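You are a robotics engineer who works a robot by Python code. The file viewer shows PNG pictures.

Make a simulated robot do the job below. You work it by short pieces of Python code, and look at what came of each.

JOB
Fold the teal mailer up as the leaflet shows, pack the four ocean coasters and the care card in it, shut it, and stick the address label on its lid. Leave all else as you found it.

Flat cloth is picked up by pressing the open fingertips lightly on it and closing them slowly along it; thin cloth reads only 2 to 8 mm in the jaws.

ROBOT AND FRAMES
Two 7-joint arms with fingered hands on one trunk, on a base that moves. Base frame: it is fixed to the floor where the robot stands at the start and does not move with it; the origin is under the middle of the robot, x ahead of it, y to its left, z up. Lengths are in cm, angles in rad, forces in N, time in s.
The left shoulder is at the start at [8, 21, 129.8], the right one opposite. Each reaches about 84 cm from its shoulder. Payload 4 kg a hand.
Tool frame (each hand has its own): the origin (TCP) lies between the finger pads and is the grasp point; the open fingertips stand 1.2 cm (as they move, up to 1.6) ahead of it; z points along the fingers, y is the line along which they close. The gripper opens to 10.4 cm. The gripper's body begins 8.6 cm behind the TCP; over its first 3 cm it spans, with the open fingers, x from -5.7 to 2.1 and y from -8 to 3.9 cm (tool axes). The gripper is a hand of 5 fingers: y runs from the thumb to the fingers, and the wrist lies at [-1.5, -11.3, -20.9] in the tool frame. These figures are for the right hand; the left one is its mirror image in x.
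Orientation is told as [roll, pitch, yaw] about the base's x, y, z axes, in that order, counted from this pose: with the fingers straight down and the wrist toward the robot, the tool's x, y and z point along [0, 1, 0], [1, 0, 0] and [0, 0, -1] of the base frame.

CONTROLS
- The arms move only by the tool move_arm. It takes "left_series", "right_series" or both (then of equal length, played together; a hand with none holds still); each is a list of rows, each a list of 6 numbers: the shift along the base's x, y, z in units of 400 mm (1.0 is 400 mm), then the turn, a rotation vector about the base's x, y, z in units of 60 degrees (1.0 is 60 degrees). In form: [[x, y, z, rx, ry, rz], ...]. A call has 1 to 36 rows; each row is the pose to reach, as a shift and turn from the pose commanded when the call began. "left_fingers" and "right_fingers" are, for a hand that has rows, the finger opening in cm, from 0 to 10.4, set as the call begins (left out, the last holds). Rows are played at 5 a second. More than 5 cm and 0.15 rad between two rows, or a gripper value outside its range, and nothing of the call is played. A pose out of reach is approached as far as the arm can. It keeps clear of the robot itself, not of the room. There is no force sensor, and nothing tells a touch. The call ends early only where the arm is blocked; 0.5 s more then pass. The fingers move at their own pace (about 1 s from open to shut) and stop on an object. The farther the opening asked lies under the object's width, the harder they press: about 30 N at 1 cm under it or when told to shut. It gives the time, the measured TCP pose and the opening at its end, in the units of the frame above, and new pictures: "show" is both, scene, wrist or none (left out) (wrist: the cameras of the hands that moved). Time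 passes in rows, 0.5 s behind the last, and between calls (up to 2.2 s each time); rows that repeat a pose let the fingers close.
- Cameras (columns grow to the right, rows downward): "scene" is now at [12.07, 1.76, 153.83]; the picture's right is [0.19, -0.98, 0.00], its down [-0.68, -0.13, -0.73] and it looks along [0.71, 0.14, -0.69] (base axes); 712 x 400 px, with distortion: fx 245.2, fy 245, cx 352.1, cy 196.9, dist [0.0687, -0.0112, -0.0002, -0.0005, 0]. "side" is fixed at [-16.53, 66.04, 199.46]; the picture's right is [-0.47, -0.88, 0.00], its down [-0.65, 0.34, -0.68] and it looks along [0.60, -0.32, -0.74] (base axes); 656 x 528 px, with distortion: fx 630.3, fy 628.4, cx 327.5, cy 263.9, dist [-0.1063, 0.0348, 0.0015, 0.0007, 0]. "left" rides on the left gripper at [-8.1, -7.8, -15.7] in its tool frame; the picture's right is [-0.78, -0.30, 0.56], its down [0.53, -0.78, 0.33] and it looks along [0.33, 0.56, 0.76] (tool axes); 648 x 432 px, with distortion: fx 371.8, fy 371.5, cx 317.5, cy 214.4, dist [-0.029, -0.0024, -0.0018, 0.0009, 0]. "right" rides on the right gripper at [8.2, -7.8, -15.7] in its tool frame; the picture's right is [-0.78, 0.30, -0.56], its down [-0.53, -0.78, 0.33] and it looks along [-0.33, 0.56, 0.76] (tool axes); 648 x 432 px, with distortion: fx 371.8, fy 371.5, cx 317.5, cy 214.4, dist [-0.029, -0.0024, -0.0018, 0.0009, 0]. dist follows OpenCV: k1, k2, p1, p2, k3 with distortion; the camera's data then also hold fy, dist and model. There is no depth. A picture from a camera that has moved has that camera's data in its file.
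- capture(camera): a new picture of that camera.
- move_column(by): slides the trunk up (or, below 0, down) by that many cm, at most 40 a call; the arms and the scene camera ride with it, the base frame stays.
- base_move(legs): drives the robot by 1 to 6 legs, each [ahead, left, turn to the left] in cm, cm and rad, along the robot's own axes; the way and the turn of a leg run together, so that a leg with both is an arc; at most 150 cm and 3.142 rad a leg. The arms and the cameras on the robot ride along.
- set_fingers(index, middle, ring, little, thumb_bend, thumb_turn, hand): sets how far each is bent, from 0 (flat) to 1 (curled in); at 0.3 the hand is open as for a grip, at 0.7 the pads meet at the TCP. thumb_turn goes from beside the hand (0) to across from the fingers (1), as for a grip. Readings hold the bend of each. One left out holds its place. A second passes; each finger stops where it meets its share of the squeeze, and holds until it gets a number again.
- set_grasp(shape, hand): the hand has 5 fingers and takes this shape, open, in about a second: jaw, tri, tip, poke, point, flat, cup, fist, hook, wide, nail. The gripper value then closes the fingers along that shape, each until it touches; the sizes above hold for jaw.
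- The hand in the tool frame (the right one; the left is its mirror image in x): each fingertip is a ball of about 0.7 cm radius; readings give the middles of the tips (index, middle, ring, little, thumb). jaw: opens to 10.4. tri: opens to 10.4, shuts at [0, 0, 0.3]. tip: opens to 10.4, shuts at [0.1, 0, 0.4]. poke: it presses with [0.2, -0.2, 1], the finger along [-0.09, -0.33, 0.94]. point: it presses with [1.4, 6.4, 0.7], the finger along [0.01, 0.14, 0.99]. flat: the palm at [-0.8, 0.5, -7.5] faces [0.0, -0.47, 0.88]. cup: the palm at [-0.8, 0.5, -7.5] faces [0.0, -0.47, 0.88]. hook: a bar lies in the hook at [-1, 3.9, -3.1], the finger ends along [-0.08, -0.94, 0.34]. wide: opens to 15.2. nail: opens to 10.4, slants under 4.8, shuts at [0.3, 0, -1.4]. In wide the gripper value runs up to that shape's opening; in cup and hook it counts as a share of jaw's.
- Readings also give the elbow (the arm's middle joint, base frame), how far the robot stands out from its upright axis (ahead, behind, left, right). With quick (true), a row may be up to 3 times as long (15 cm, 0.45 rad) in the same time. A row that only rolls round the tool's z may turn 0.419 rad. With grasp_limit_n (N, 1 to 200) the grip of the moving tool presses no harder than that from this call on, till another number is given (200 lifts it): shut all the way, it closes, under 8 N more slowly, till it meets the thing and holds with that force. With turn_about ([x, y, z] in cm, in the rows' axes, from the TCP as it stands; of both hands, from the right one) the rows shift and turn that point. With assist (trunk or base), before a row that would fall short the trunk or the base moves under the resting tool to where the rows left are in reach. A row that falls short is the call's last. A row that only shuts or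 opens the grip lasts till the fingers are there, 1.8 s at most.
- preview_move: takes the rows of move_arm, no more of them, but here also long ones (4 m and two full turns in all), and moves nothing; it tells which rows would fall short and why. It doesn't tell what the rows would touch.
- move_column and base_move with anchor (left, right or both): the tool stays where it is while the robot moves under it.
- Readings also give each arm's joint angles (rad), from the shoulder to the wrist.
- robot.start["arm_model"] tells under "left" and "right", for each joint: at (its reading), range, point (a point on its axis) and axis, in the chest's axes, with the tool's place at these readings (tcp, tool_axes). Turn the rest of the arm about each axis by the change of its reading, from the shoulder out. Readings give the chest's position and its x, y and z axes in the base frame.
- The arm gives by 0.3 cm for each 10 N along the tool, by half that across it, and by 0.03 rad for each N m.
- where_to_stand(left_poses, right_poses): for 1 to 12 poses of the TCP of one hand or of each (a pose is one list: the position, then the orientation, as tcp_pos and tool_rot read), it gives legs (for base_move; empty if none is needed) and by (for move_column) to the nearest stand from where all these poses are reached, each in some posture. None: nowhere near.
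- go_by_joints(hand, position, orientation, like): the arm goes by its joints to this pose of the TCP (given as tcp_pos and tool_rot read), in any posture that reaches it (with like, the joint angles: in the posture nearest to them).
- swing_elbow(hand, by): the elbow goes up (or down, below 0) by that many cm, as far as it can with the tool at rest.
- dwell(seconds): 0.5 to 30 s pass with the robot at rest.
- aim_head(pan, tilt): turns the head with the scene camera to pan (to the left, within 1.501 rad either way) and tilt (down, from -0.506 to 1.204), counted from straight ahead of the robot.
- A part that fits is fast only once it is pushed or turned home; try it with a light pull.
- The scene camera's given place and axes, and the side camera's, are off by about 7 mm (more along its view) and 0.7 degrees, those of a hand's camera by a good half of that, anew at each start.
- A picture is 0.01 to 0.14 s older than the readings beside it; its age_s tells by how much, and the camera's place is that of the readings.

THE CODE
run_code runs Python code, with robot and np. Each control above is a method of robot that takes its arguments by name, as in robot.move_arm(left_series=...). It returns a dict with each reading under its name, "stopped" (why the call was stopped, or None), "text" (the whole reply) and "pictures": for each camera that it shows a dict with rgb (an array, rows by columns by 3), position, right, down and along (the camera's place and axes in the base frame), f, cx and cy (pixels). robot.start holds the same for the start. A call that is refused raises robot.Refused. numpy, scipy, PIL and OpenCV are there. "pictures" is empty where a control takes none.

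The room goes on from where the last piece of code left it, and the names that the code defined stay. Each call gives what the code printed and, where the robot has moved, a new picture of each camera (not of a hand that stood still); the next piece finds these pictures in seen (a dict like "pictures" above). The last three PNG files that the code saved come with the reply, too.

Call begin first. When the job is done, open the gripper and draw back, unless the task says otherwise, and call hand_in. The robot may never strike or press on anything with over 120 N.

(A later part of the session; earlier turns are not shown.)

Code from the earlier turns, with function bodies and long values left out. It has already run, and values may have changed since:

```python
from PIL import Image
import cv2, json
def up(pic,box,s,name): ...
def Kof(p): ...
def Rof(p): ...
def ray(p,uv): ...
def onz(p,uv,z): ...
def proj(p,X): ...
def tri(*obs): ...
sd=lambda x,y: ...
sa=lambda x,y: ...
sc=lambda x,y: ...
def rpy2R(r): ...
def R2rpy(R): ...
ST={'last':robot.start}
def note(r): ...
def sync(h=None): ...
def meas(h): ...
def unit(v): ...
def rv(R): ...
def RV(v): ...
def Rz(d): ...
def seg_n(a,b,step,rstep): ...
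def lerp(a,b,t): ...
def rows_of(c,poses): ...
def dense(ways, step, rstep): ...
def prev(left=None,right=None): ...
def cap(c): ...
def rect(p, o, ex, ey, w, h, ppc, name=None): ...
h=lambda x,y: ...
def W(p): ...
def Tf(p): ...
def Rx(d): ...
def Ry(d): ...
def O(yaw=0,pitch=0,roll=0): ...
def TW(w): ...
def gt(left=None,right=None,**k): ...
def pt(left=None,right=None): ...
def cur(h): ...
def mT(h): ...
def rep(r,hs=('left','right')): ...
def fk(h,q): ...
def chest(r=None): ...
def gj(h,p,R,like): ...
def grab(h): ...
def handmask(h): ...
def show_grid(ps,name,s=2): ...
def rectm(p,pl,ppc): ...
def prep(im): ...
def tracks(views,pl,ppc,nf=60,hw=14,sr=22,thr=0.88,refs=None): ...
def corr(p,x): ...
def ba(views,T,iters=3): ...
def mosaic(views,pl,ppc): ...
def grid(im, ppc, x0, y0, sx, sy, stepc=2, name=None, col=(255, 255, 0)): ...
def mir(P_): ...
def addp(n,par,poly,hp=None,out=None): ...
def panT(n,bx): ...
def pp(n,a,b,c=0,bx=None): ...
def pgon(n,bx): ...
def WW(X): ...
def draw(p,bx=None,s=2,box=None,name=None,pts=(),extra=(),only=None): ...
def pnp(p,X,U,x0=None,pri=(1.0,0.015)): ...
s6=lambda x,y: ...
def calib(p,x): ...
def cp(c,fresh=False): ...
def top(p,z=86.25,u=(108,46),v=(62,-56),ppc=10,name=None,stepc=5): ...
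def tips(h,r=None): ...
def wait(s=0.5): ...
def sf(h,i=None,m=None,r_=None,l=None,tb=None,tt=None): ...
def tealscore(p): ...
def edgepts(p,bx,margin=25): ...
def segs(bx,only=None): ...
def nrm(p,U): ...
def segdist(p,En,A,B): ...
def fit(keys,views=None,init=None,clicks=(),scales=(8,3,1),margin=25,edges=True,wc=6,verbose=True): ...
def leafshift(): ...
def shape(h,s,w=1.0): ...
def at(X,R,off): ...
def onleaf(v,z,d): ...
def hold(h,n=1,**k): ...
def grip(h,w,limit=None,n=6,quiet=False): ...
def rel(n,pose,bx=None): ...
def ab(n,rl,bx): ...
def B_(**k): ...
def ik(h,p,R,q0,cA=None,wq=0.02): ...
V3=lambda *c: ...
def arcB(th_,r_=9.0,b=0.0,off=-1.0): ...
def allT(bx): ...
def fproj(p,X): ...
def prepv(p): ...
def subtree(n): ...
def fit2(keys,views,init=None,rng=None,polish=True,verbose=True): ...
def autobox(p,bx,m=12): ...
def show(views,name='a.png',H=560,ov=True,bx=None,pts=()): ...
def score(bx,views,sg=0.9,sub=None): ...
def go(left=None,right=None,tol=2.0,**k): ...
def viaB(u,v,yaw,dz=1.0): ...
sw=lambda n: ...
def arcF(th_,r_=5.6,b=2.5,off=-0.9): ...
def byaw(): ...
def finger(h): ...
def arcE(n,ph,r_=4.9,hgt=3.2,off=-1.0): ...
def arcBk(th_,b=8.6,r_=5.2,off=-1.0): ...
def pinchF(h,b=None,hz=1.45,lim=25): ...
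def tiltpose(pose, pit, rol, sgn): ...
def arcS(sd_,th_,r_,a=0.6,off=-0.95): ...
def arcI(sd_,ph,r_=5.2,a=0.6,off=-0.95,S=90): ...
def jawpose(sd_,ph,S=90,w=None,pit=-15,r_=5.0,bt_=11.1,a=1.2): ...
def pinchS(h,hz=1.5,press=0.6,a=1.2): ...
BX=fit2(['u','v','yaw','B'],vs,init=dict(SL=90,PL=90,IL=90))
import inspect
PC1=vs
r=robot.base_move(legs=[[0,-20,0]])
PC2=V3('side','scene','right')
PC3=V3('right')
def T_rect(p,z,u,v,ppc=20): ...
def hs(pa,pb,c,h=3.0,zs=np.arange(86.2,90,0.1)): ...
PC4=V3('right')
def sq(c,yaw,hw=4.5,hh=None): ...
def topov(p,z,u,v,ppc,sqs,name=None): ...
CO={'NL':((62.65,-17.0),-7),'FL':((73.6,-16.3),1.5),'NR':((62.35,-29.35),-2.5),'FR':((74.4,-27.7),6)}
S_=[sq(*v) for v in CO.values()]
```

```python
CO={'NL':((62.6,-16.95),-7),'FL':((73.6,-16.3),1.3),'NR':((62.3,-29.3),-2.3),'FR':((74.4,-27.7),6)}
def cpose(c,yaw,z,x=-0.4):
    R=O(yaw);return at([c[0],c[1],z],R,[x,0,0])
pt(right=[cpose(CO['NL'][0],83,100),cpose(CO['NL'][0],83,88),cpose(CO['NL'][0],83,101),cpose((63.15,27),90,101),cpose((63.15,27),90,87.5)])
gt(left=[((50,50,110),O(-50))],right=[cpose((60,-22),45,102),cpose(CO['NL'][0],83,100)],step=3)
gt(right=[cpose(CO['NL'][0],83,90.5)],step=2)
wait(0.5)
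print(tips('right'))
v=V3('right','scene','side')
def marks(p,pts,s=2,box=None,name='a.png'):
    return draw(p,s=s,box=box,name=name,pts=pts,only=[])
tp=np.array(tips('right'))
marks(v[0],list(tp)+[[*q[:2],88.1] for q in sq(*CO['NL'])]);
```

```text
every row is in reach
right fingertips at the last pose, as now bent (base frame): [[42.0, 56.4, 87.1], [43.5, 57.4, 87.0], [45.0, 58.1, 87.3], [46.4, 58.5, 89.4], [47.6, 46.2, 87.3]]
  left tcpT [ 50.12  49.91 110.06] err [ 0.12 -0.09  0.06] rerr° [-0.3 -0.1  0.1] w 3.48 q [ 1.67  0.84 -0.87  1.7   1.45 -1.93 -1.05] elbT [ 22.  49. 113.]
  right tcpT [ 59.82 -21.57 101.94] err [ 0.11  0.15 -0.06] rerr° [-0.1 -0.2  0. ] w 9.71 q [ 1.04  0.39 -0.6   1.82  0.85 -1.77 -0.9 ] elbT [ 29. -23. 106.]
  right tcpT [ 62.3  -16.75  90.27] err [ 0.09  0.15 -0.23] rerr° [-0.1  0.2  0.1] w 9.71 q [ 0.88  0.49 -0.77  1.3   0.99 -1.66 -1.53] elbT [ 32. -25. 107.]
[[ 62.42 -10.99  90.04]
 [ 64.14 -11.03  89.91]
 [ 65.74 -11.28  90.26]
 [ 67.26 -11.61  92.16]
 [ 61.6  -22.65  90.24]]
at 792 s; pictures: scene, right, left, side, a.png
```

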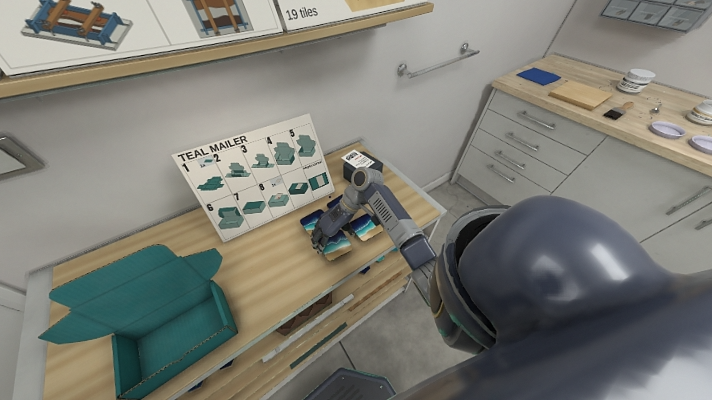

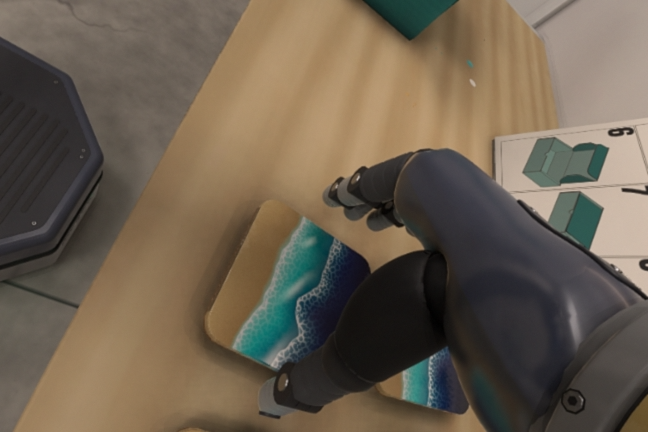

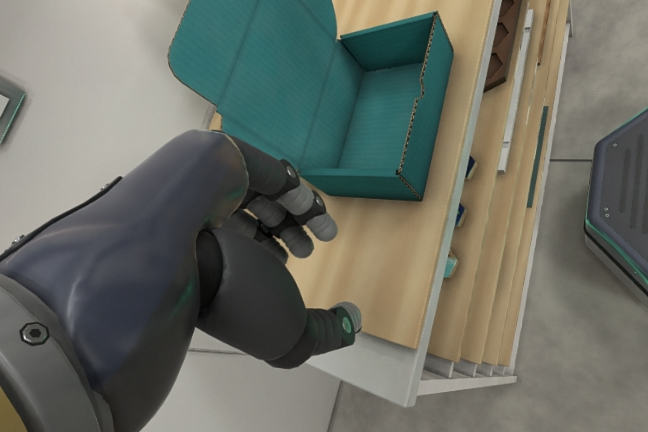

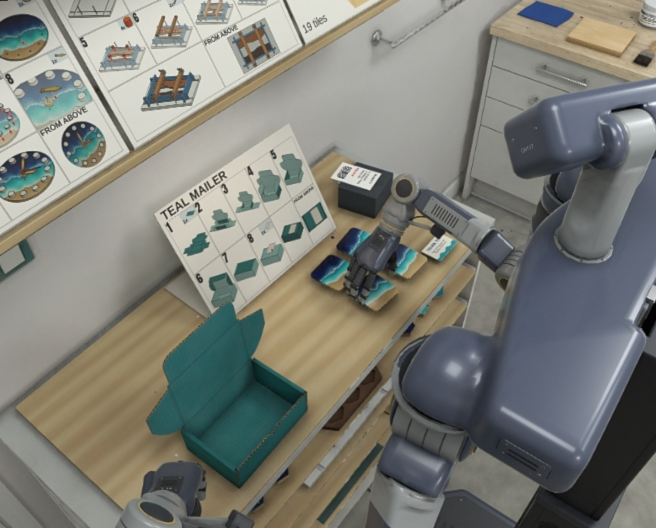

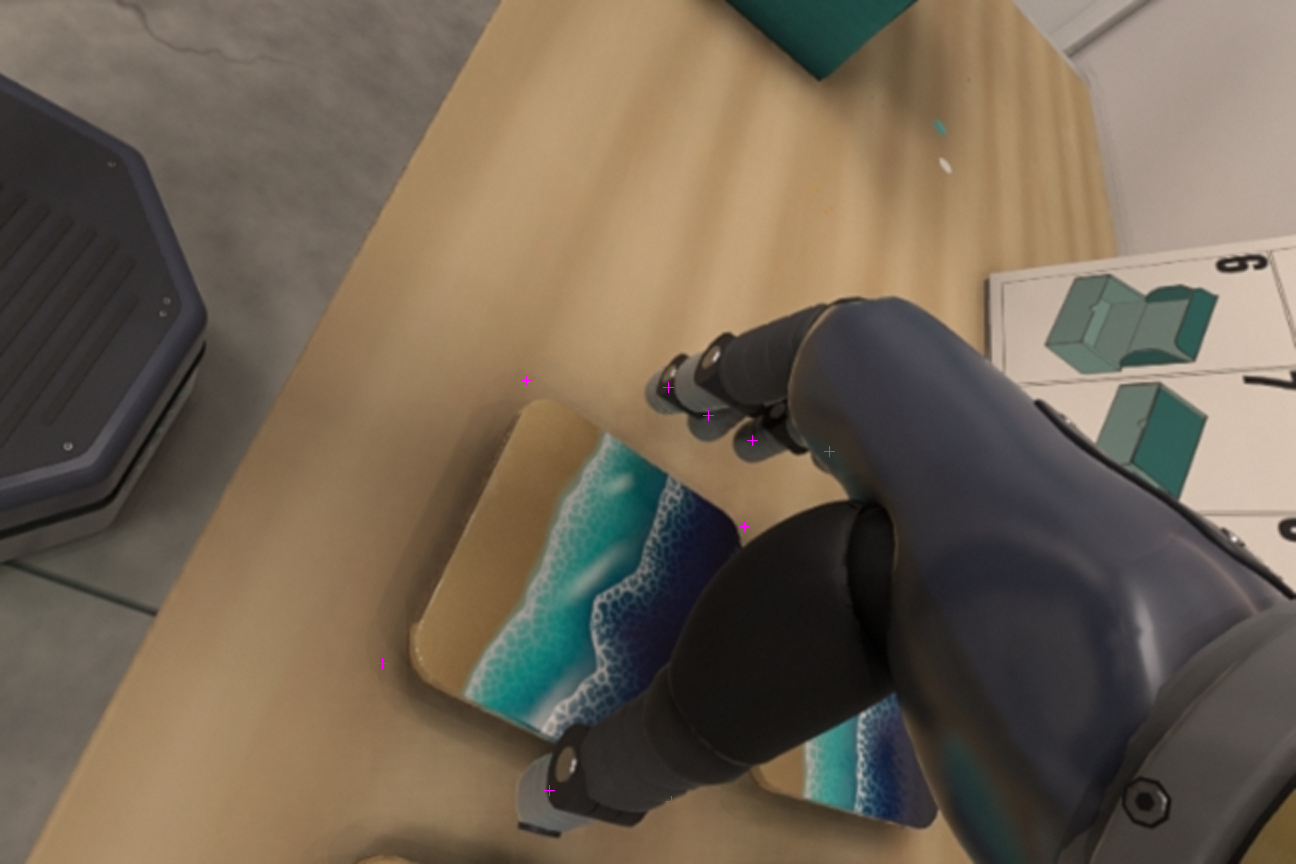

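```python
print(hs(v[0],PC4[0],(61.5,-16.5),2.0,np.arange(87.4,88.6,0.05)),hs(v[0],PC2[2],(61.5,-16.5),2.0,np.arange(87.4,88.6,0.05)))
a=topov(v[0],87.95,(70,55),(-9,-26),40,[sq(*CO['NL'])]);b=topov(PC4[0],87.95,(70,55),(-9,-26),40,[sq(*CO['NL'])])
Image.fromarray(np.hstack([np.array(a),np.array(b)])).save('a.png')
# thickness from the low view
p=PC3[0]
s=sq(*CO['NL'])
ex=[[[*q[:2],z] for q in s] for z in (87.95,87.35)]+[[[*q[:2],z] for q in sq(*CO['NR'])] for z in (87.95,87.35)]
draw(p,s=4,box=(70,130,350,350),name='b.png',extra=ex,only=[]);
```

```text
(np.float64(88.0), np.float64(0.813)) (np.float64(88.55), np.float64(0.533))
at 792 s; pictures: a.png, b.png
```

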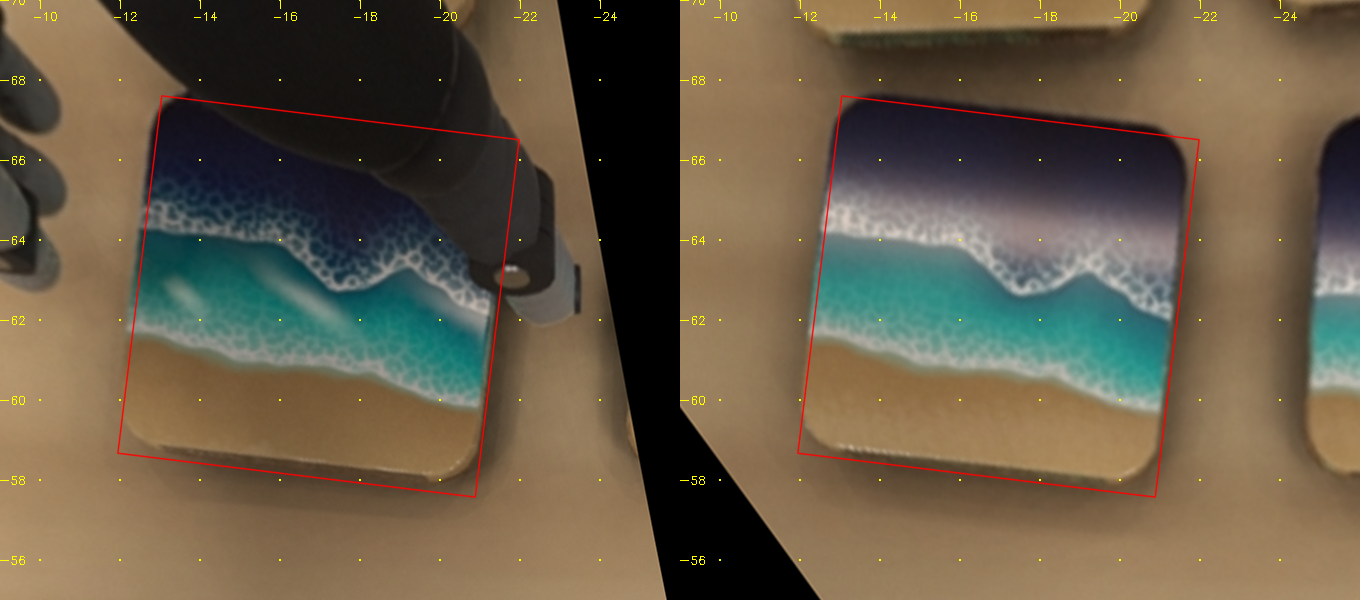

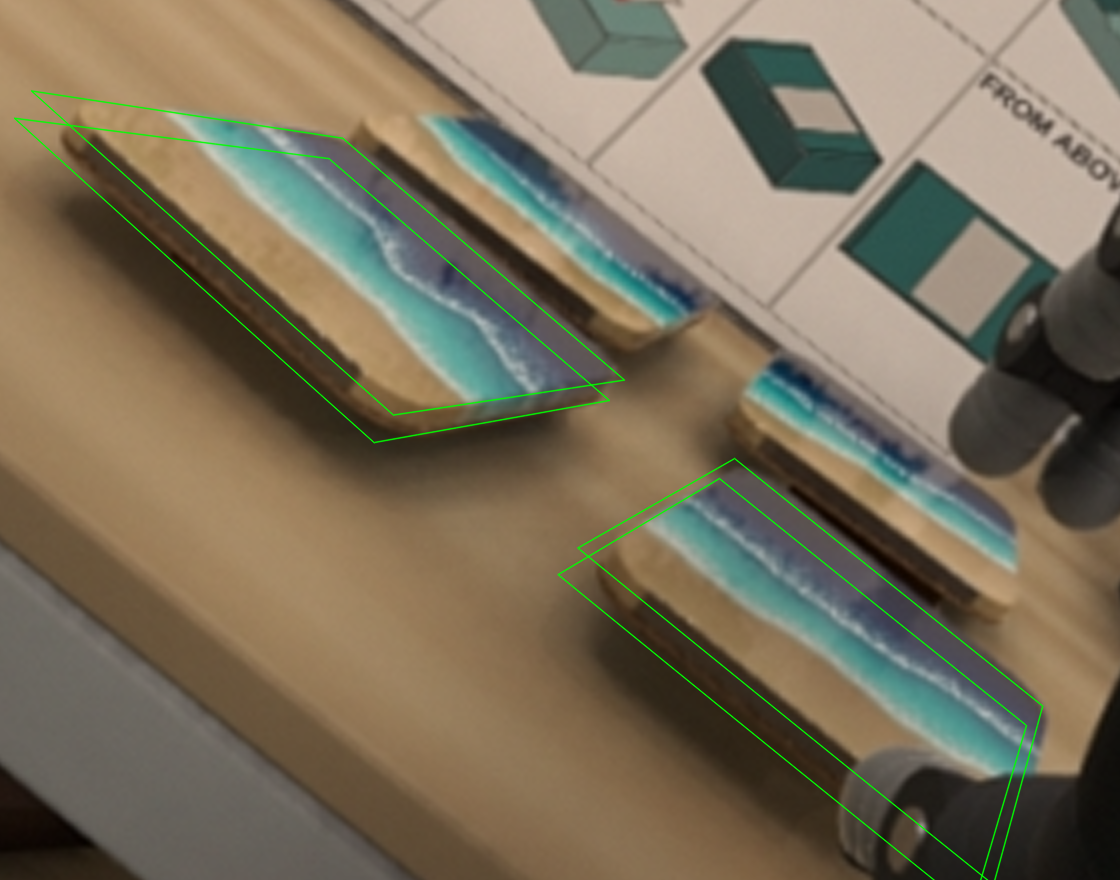

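```python
def fine(h,p,R,n=1,**k):
    p=np.array(p,float);gt(**{h:[(p,R)]},quiet=True,**k);c=p.copy()
    for i in range(n):
        e=mT(h)[0]-p
        if np.abs(e).max()<0.08: break
        c=c-np.clip(e,-.5,.5);gt(**{h:[(c,R)]},quiet=True)
    print('fine',h,mT(h)[0].round(2),'want',p.round(2))
CO={'NL':((62.65,-16.88),-7),'FL':((73.65,-16.25),1.3),'NR':((62.35,-29.25),-2.3),'FR':((74.45,-27.65),6)}
p,R=cpose(CO['NL'][0],83,88.1)
fine('right',p,R,step=0.8)
print(tips('right'))
grip('right',7.0,limit=15,n=8)
print(tips('right'),ST['last']['right_bend'])
v=V3('right');up(v[0],(0,0,648,432),2,'a.png')
```

```text
fine right [ 62.16 -16.76  88.05] want [ 62.25 -16.83  88.1 ]
[[ 62.27 -10.97  87.79]
 [ 63.99 -11.02  87.66]
 [ 65.6  -11.26  88.01]
 [ 67.11 -11.59  89.91]
 [ 61.48 -22.64  87.99]]
  right tcpT [ 62.17 -16.77  88.02] err [ 0.02  0.14 -0.04] rerr° [-0.   0.1  0.1] w 8.76 q [ 0.87  0.48 -0.78  1.24  0.97 -1.6  -1.58] elbT [ 32. -24. 107.]
[[ 62.23 -11.7   87.55]
 [ 63.9  -11.76  87.56]
 [ 65.59 -11.93  88.  ]
 [ 66.95 -12.46  89.46]
 [ 61.69 -21.48  87.69]] [0.35, 0.36, 0.36, 0.39, 0.37, 0.99]
at 797 s; pictures: scene, right, side, a.png
```

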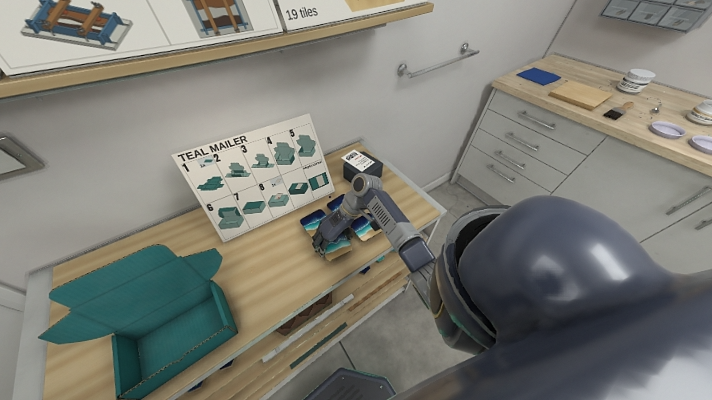

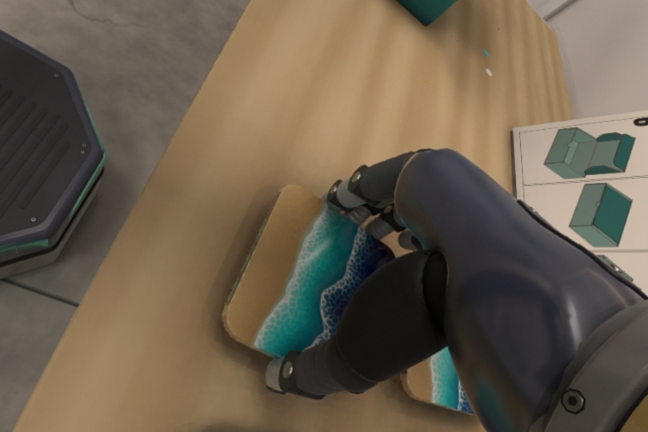

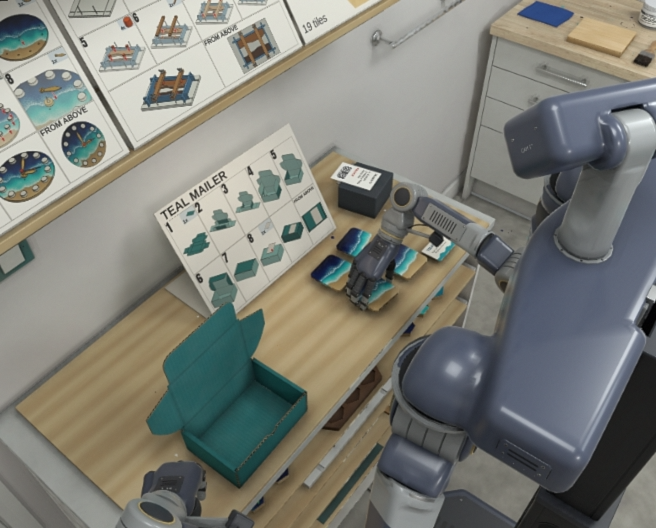

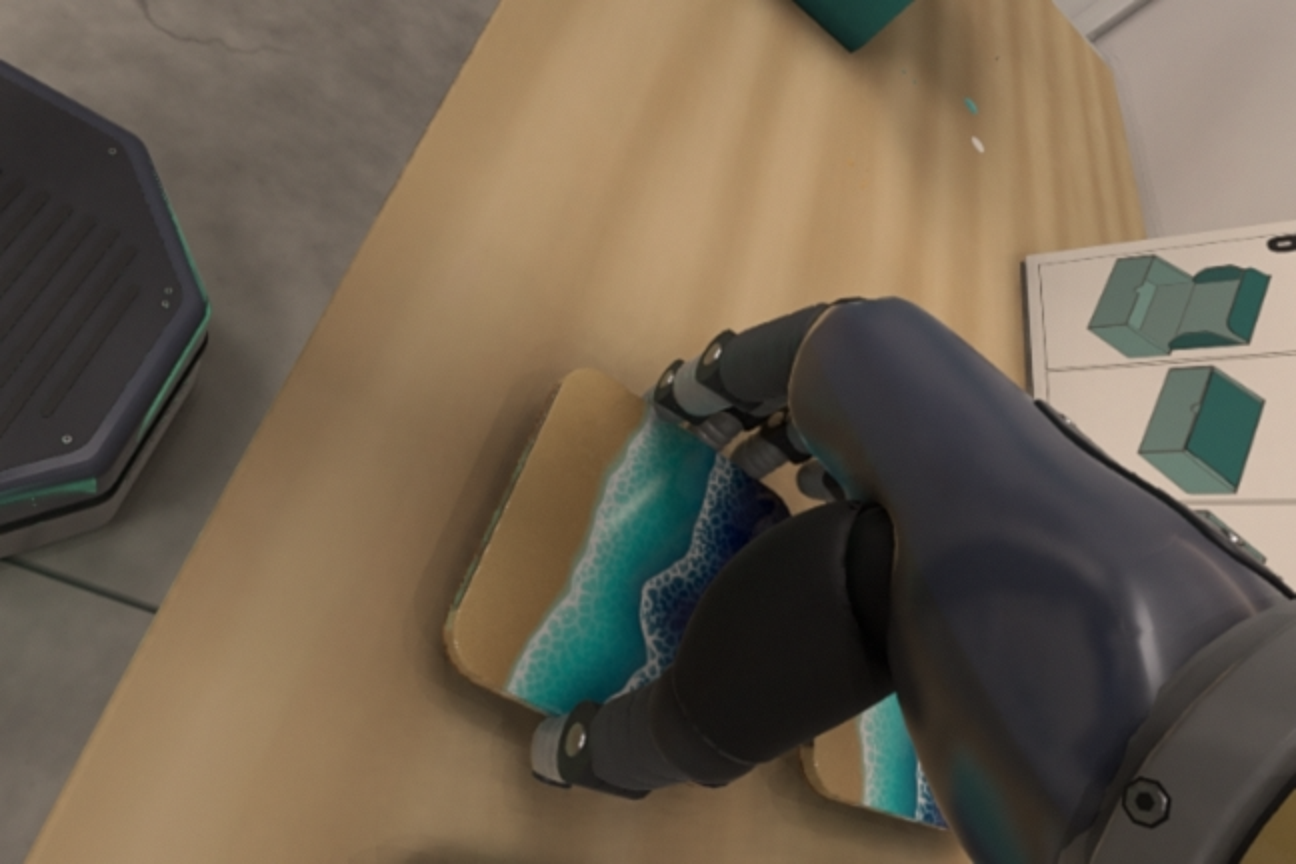

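```python
p,R=cur('right')
gt(right=[(p+[0,0,4],R)],step=0.8)
print(tips('right'))
v2=V3('right','side','scene')
Image.fromarray(np.hstack([v[0]['rgb'],v2[0]['rgb']])).save('a.png')
up(v2[1],(290,200,470,330),5,'b.png')
```

```text
right tcpT [ 62.34 -16.76  91.89] err [ 0.19  0.14 -0.17] rerr° [-0.1  0.   0.2] w 8.8 q [ 0.87  0.5  -0.75  1.34  0.99 -1.69 -1.49] elbT [ 33. -25. 107.]
[[ 62.39 -11.69  91.41]
 [ 64.06 -11.75  91.43]
 [ 65.6  -11.96  91.86]
 [ 67.11 -12.44  93.34]
 [ 61.78 -21.72  91.61]]
at 799 s; pictures: scene, right, side, a.png, b.png
```

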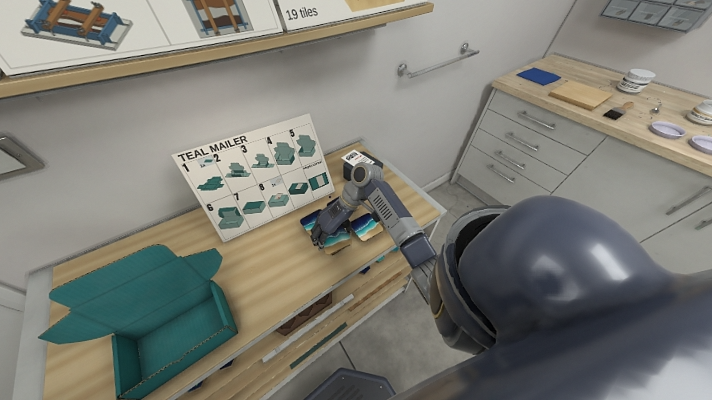

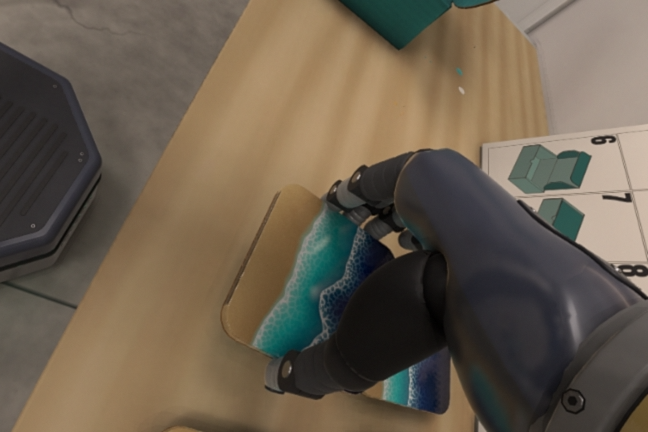

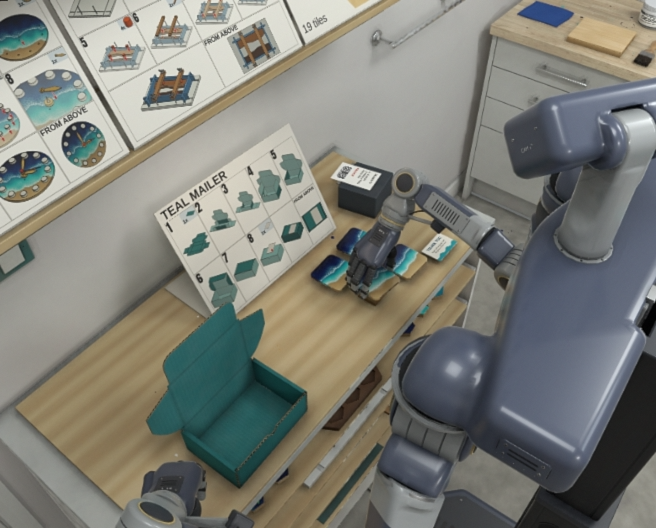

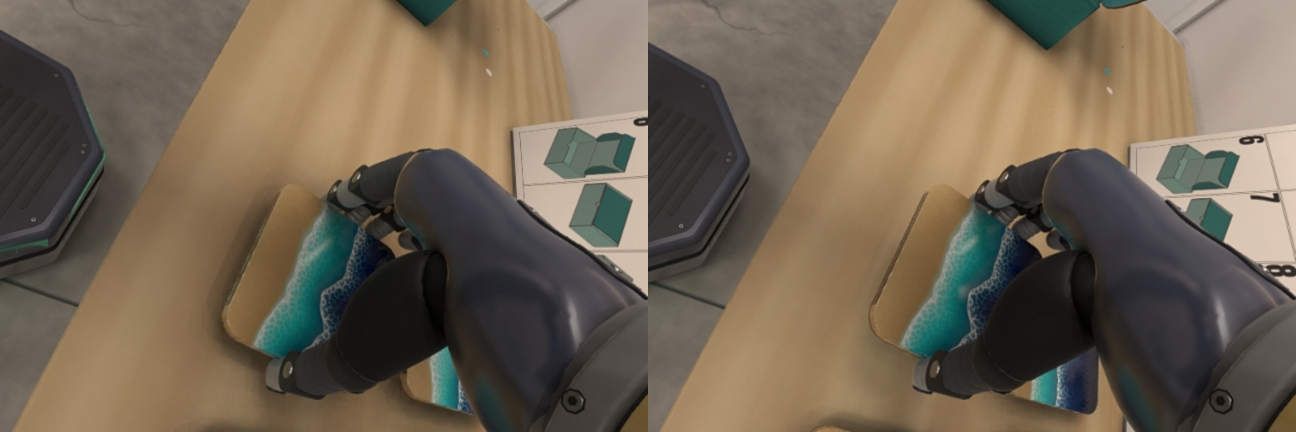

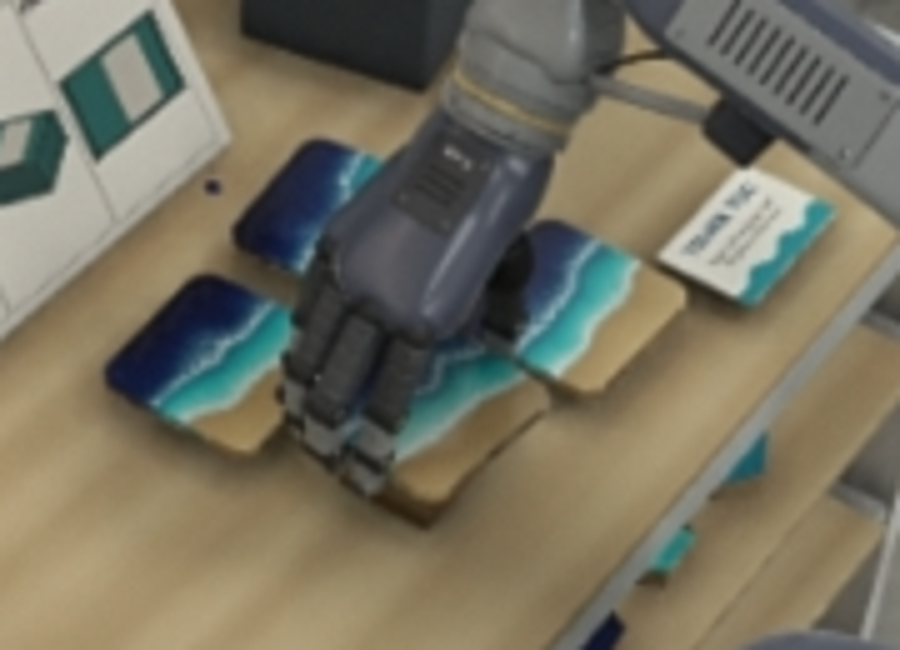

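```python
note(robot.aim_head(pan=0.1,tilt=0.85))
BC=(62.7,27.0)
gt(right=[cpose(CO['NL'][0],83,99),cpose((61,0),85,100),cpose(BC,90,100)],step=2.5)
gt(right=[cpose(BC,90,91)],step=1.5)
v=V3('side','scene','left','right')
show(v[:3])
```

```text
right tcpT [ 62.38  27.25 100.08] err [0.08 0.25 0.08] rerr° [ 0.1 -0.1 -0. ] w 8.8 q [-0.27  0.92 -0.83  1.05  1.   -1.2  -0.64] elbT [ 48.  -9. 115.]
  right tcpT [62.41 27.18 91.17] err [0.11 0.18 0.17] rerr° [ 0.2 -0.1 -0. ] w 8.81 q [-0.32  0.82 -0.81  0.86  1.01 -1.01 -0.81] elbT [ 46.  -9. 112.]
side box (132, 289, 318, 499) scale 2.67 x0 0
scene box (228, 168, 360, 294) scale 4.44 x0 500
left box (0, 0, 648, 432) scale 1.23 x0 1091
at 807 s; pictures: scene, right, side, a.png
```

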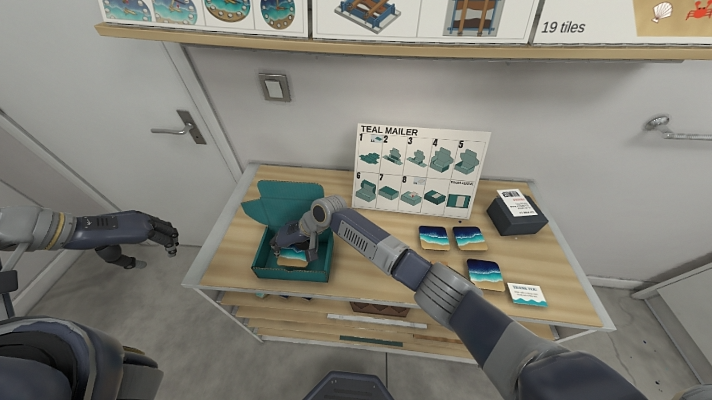

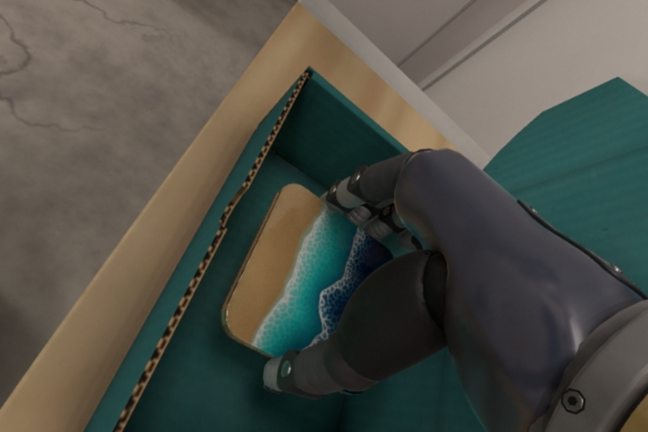

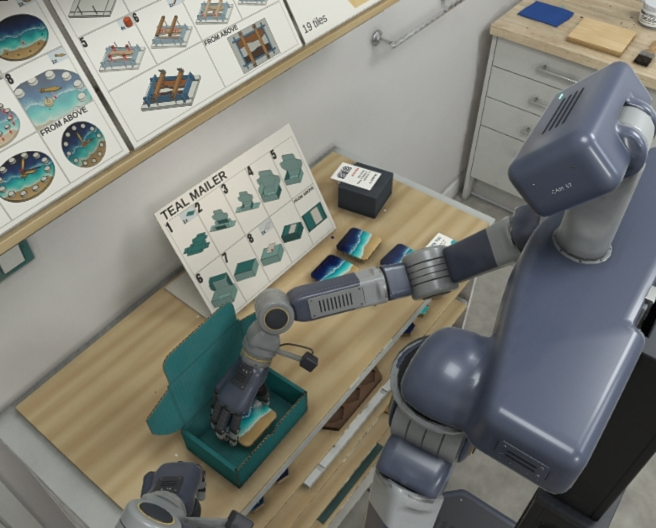

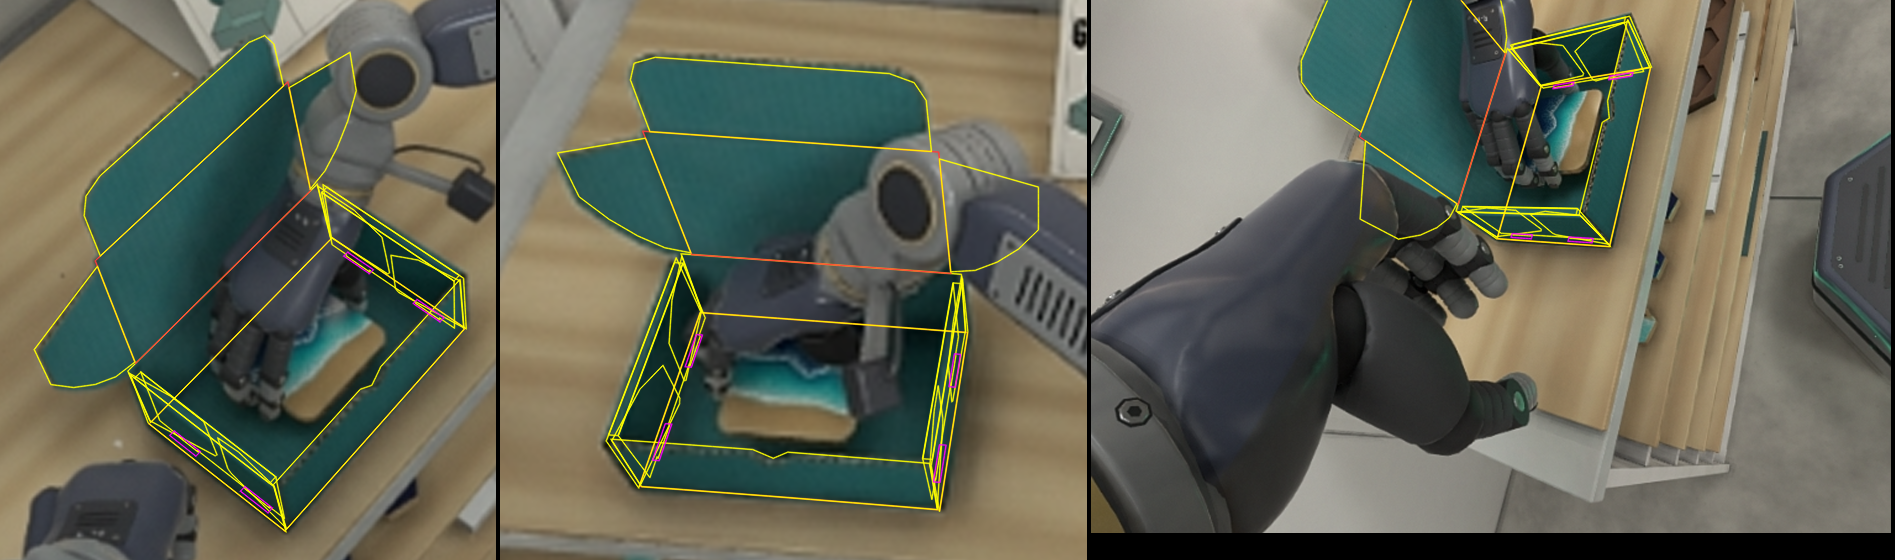

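```python
BC=(62.95,26.9)
p,R=cpose(BC,90,87.55)
fine('right',p,R,step=0.8)
print(tips('right'))
grip('right',10.2,n=4)
p,R=cur('right')
gt(right=[(p+[0,0,13],R)],step=2)
v=V3('side','scene','left','right')
topov(v[3],87.1,(72,54),(38,16),35,[sq(BC,0),sq((BX['u'],BX['v']),0,9.5,6.6)],'a.png');
```

```text
fine right [62.57 26.97 87.71] want [62.55 26.9  87.55]
[[62.   32.01 87.28]
 [63.67 32.16 87.31]
 [65.32 32.13 87.61]
 [66.77 31.82 89.22]
 [62.74 22.09 87.39]]
  right tcpT [62.7  27.02 87.5 ] err [0.15 0.2  0.12] rerr° [ 0.6 -0.2  0.1] w 9.71 q [-0.36  0.8  -0.79  0.74  1.06 -0.93 -0.92] elbT [ 45.  -8. 112.]
  right tcpT [ 62.52  26.89 100.24] err [-0.03  0.08 -0.14] rerr° [-0.2 -0.1  0.2] w 9.68 q [-0.27  0.92 -0.81  1.06  1.   -1.22 -0.64] elbT [ 48.  -9. 114.]
at 817 s; pictures: scene, right, side, a.png
```

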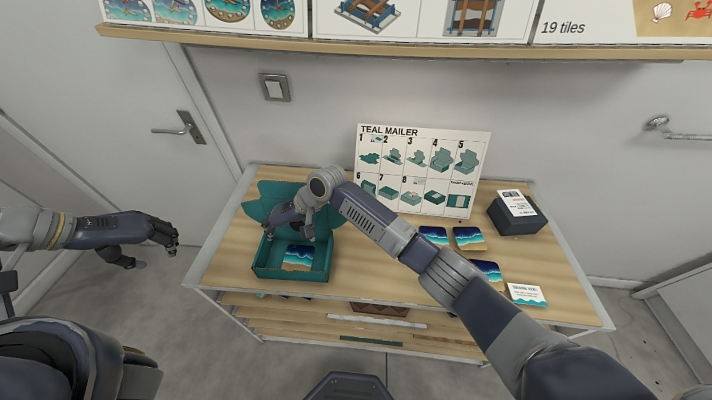

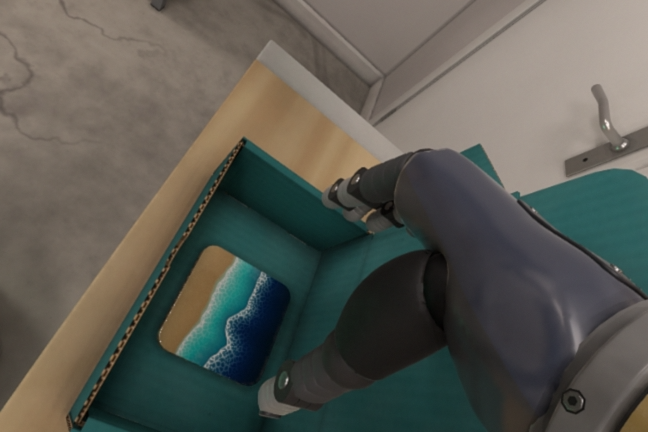

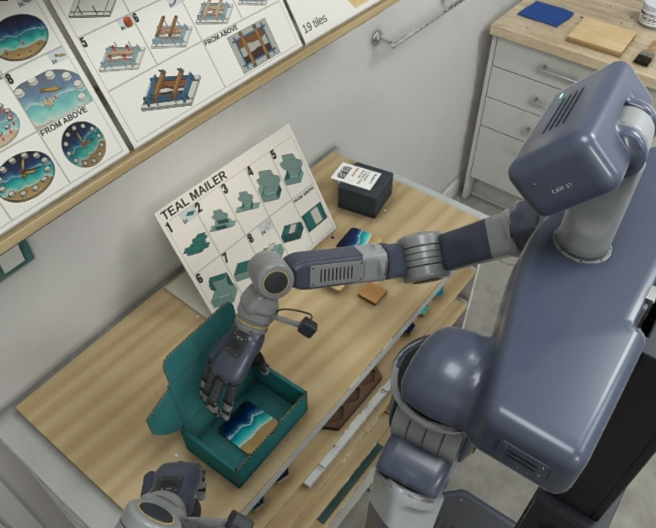

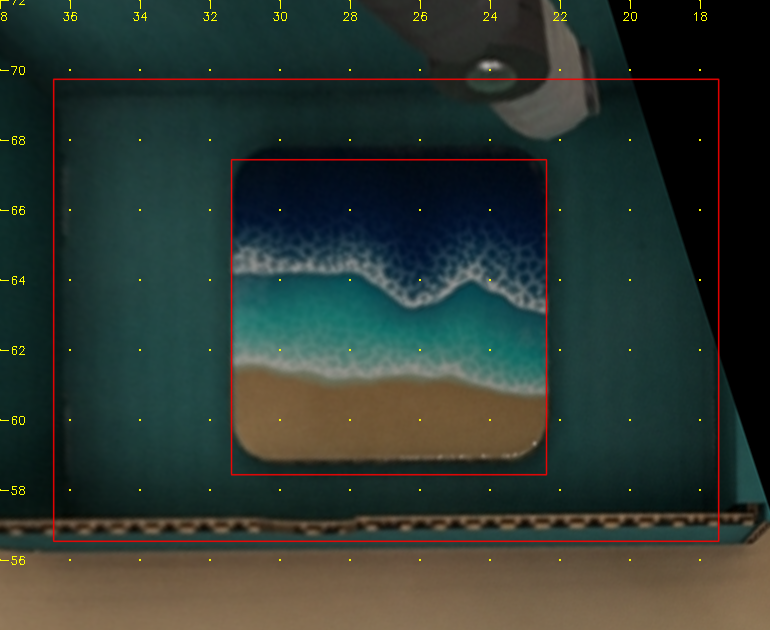

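```python
def pickC(k):
    c,y=CO[k]
    gt(right=[cpose((61,5),70,101),cpose((64,-12),20,101),cpose(c,y,99)],step=3.5,rf=10.4)
    gt(right=[cpose(c,y,90.3)],step=2)
    v0=V3('right')[0]
    p,R=cpose(c,y,88.1);fine('right',p,R,step=0.8)
    grip('right',7.0,limit=15,n=8);print(tips('right'))
    v1=V3('right')[0]
    p,R=cur('right');gt(right=[(p+[0,0,4],R)],step=0.8)
    v2=V3('right')[0]
    Image.fromarray(np.hstack([v0['rgb'],v1['rgb'],v2['rgb']])).save('a.png')
pickC('FL')
```

```text
right tcpT [ 73.77 -15.77  98.97] err [ 0.12  0.08 -0.03] rerr° [0.1 0.2 0. ] w 10.25 q [ 0.58  0.5  -0.66  1.58  0.25 -1.32  0.12] elbT [ 36. -22. 107.]
  right tcpT [ 73.82 -15.6   90.29] err [ 0.17  0.25 -0.01] rerr° [0.1 0.2 0. ] w 10.25 q [ 0.58  0.39 -0.67  1.4   0.19 -1.06  0.07] elbT [ 33. -20. 106.]
fine right [ 73.6  -15.67  88.13] want [ 73.64 -15.85  88.1 ]
  right tcpT [ 73.62 -15.68  88.14] err [ 0.03  0.16 -0.12] rerr° [0.1 0.2 0. ] w 8.92 q [ 0.58  0.36 -0.67  1.35  0.19 -0.99  0.06] elbT [ 33. -20. 105.]
[[ 78.66 -14.98  87.66]
 [ 78.59 -16.66  87.69]
 [ 78.67 -18.35  87.96]
 [ 78.55 -19.82  89.64]
 [ 68.56 -15.73  87.75]]
  right tcpT [ 73.71 -15.66  92.34] err [0.12 0.18 0.08] rerr° [0.1 0.1 0. ] w 8.92 q [ 0.59  0.4  -0.68  1.45  0.2  -1.12  0.08] elbT [ 33. -21. 106.]
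at 829 s; pictures: scene, right, side, a.png
```

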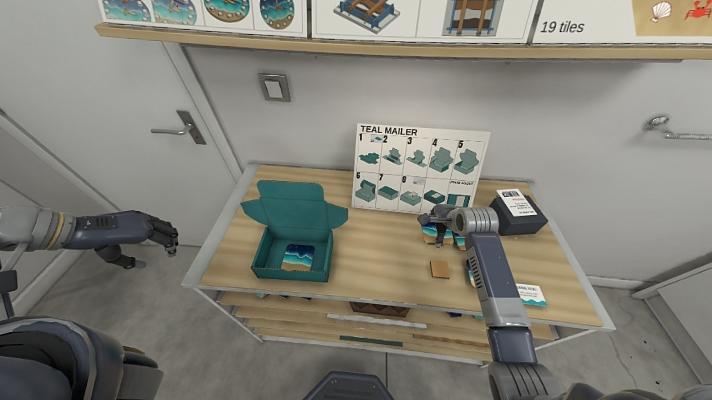

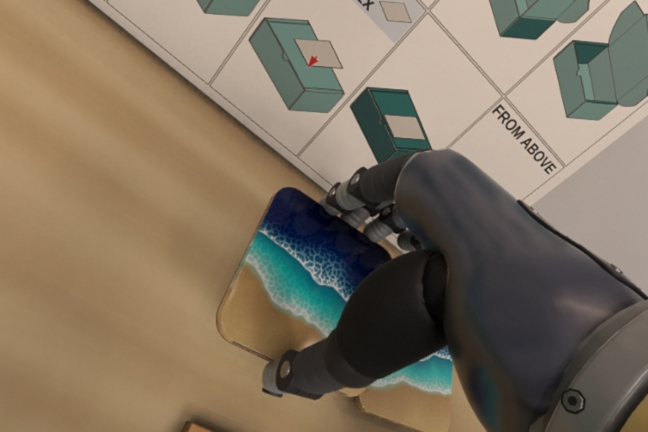

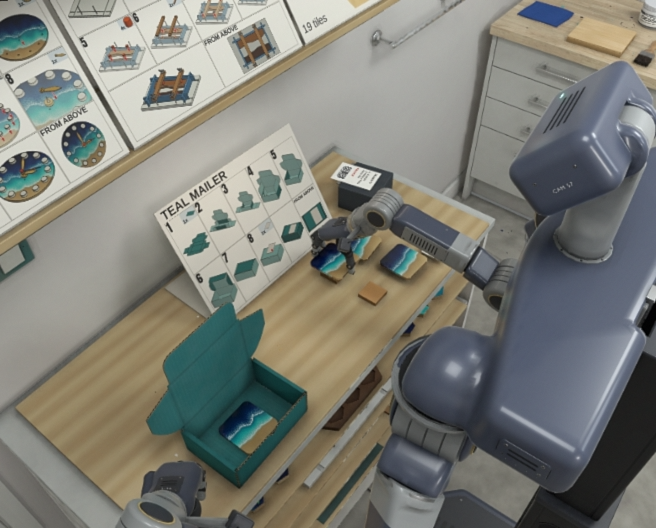

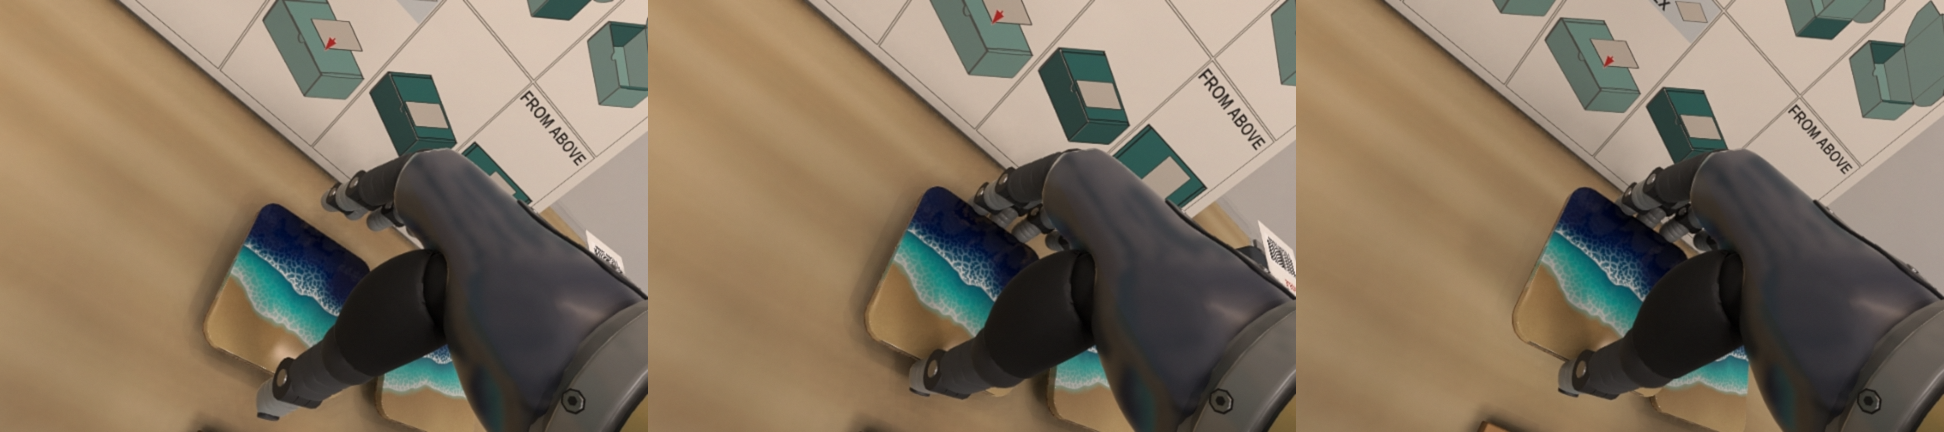

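```python
def carryC(k):
    c,y=CO[k]
    gt(right=[cpose(c,y,99),cpose((64,-10),35,100),cpose((61,5),80,100),cpose(BC,90,100)],step=2.5)
    p,R=cpose(BC,90,92.5);fine('right',p,R,step=1.5)
    v=V3('right')[0];z=mT('right')[0][2]
    topov(v,z-0.05,(72,54),(38,16),35,[sq((63.3,26.85),0)],'a.png')
carryC('FL')
```

```text
right tcpT [62.5  26.96 99.91] err [-0.05  0.06 -0.09] rerr° [-0.1 -0.2  0. ] w 8.72 q [-0.27  0.92 -0.83  1.05  1.   -1.2  -0.64] elbT [ 48.  -9. 115.]
fine right [62.5  26.74 92.41] want [62.55 26.9  92.5 ]
at 836 s; pictures: scene, right, side, a.png
```

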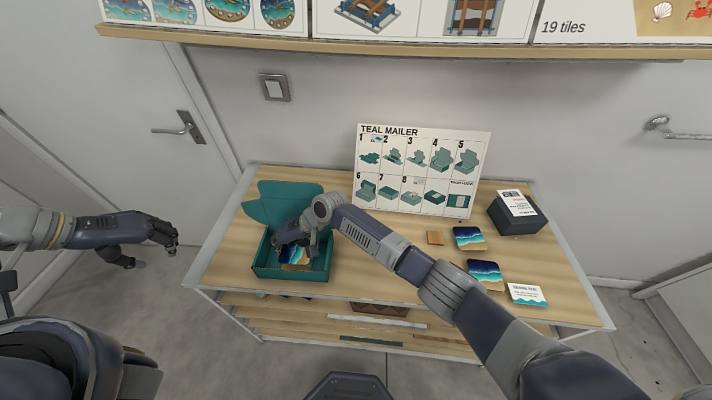

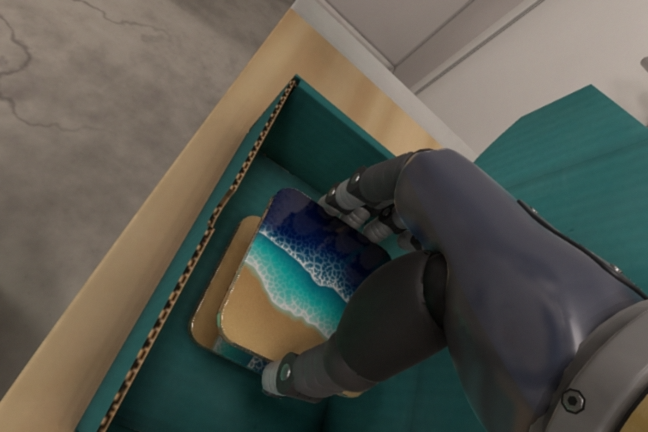

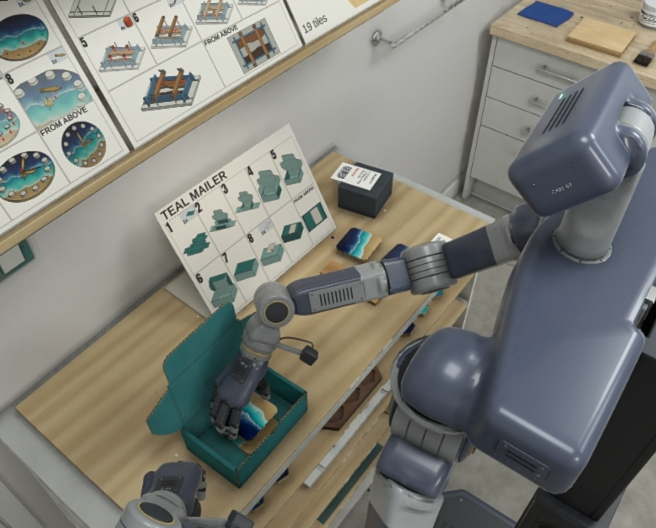

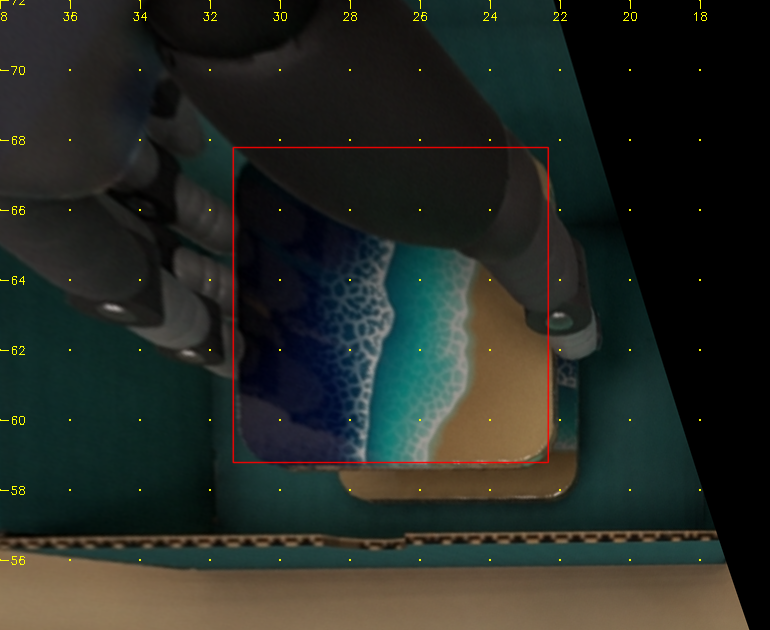

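```python
def dropC(z,uv=(62.5,26.85),n=2):
    R=O(90)
    fine('right',[uv[0],uv[1],z+0.8],R,step=0.8)
    p,_=cur('right');gt(right=[(p+[0,0,-0.8],R)],step=0.4)
    grip('right',10.2,n=4)
    p,R=cur('right');gt(right=[(p+[0,0,100.5-p[2]],R)],step=2)
    v=V3('right')[0]
    topov(v,86.4+0.66*n,(72,54),(38,16),35,[sq((63.3,26.85),0)],'b.png')
dropC(88.05)
pickC('NR')
```

```text
fine right [62.62 26.91 88.82] want [62.5  26.85 88.85]
  right tcpT [62.66 26.87 87.96] err [ 0.13  0.18 -0.17] rerr° [-0.  -0.2 -0.1] w 8.78 q [-0.34  0.81 -0.83  0.76  1.06 -0.94 -0.89] elbT [ 46.  -8. 112.]
  right tcpT [62.64 26.88 87.98] err [ 0.11  0.19 -0.15] rerr° [-0.  -0.2 -0.1] w 9.79 q [-0.34  0.81 -0.83  0.76  1.06 -0.94 -0.89] elbT [ 46.  -8. 112.]
  right tcpT [ 62.56  26.91 100.56] err [0.02 0.22 0.06] rerr° [-0.  -0.2 -0.1] w 9.79 q [-0.26  0.93 -0.84  1.06  1.02 -1.2  -0.63] elbT [ 48. -10. 115.]
  right tcpT [ 62.45 -28.59  99.01] err [0.09 0.26 0.01] rerr° [0.  0.3 0.3] w 10.1 q [ 1.02  0.25 -0.54  1.85  0.38 -1.45 -0.35] elbT [ 28. -19. 104.]
  right tcpT [ 62.35 -28.67  90.14] err [-0.01  0.18 -0.16] rerr° [0.  0.3 0.4] w 10.1 q [ 1.03  0.1  -0.52  1.66  0.35 -1.18 -0.51] elbT [ 25. -15. 104.]
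fine right [ 62.34 -29.08  87.98] want [ 62.37 -28.85  88.1 ]
  right tcpT [ 62.33 -29.06  87.96] err [ 0.02  0.19 -0.17] rerr° [-0.   0.3  0.3] w 8.77 q [ 1.04  0.09 -0.51  1.59  0.37 -1.12 -0.55] elbT [ 25. -15. 104.]
[[ 67.2  -28.62  87.45]
 [ 67.4  -30.3   87.55]
 [ 67.16 -31.85  87.81]
 [ 66.77 -33.41  89.34]
 [ 57.22 -28.92  87.6 ]]
  right tcpT [ 62.36 -29.04  92.13] err [0.05 0.21 0.  ] rerr° [0.1 0.2 0.3] w 8.83 q [ 1.02  0.13 -0.5   1.7   0.36 -1.24 -0.49] elbT [ 26. -16. 104.]
at 854 s; pictures: scene, right, side, b.png, a.png
```

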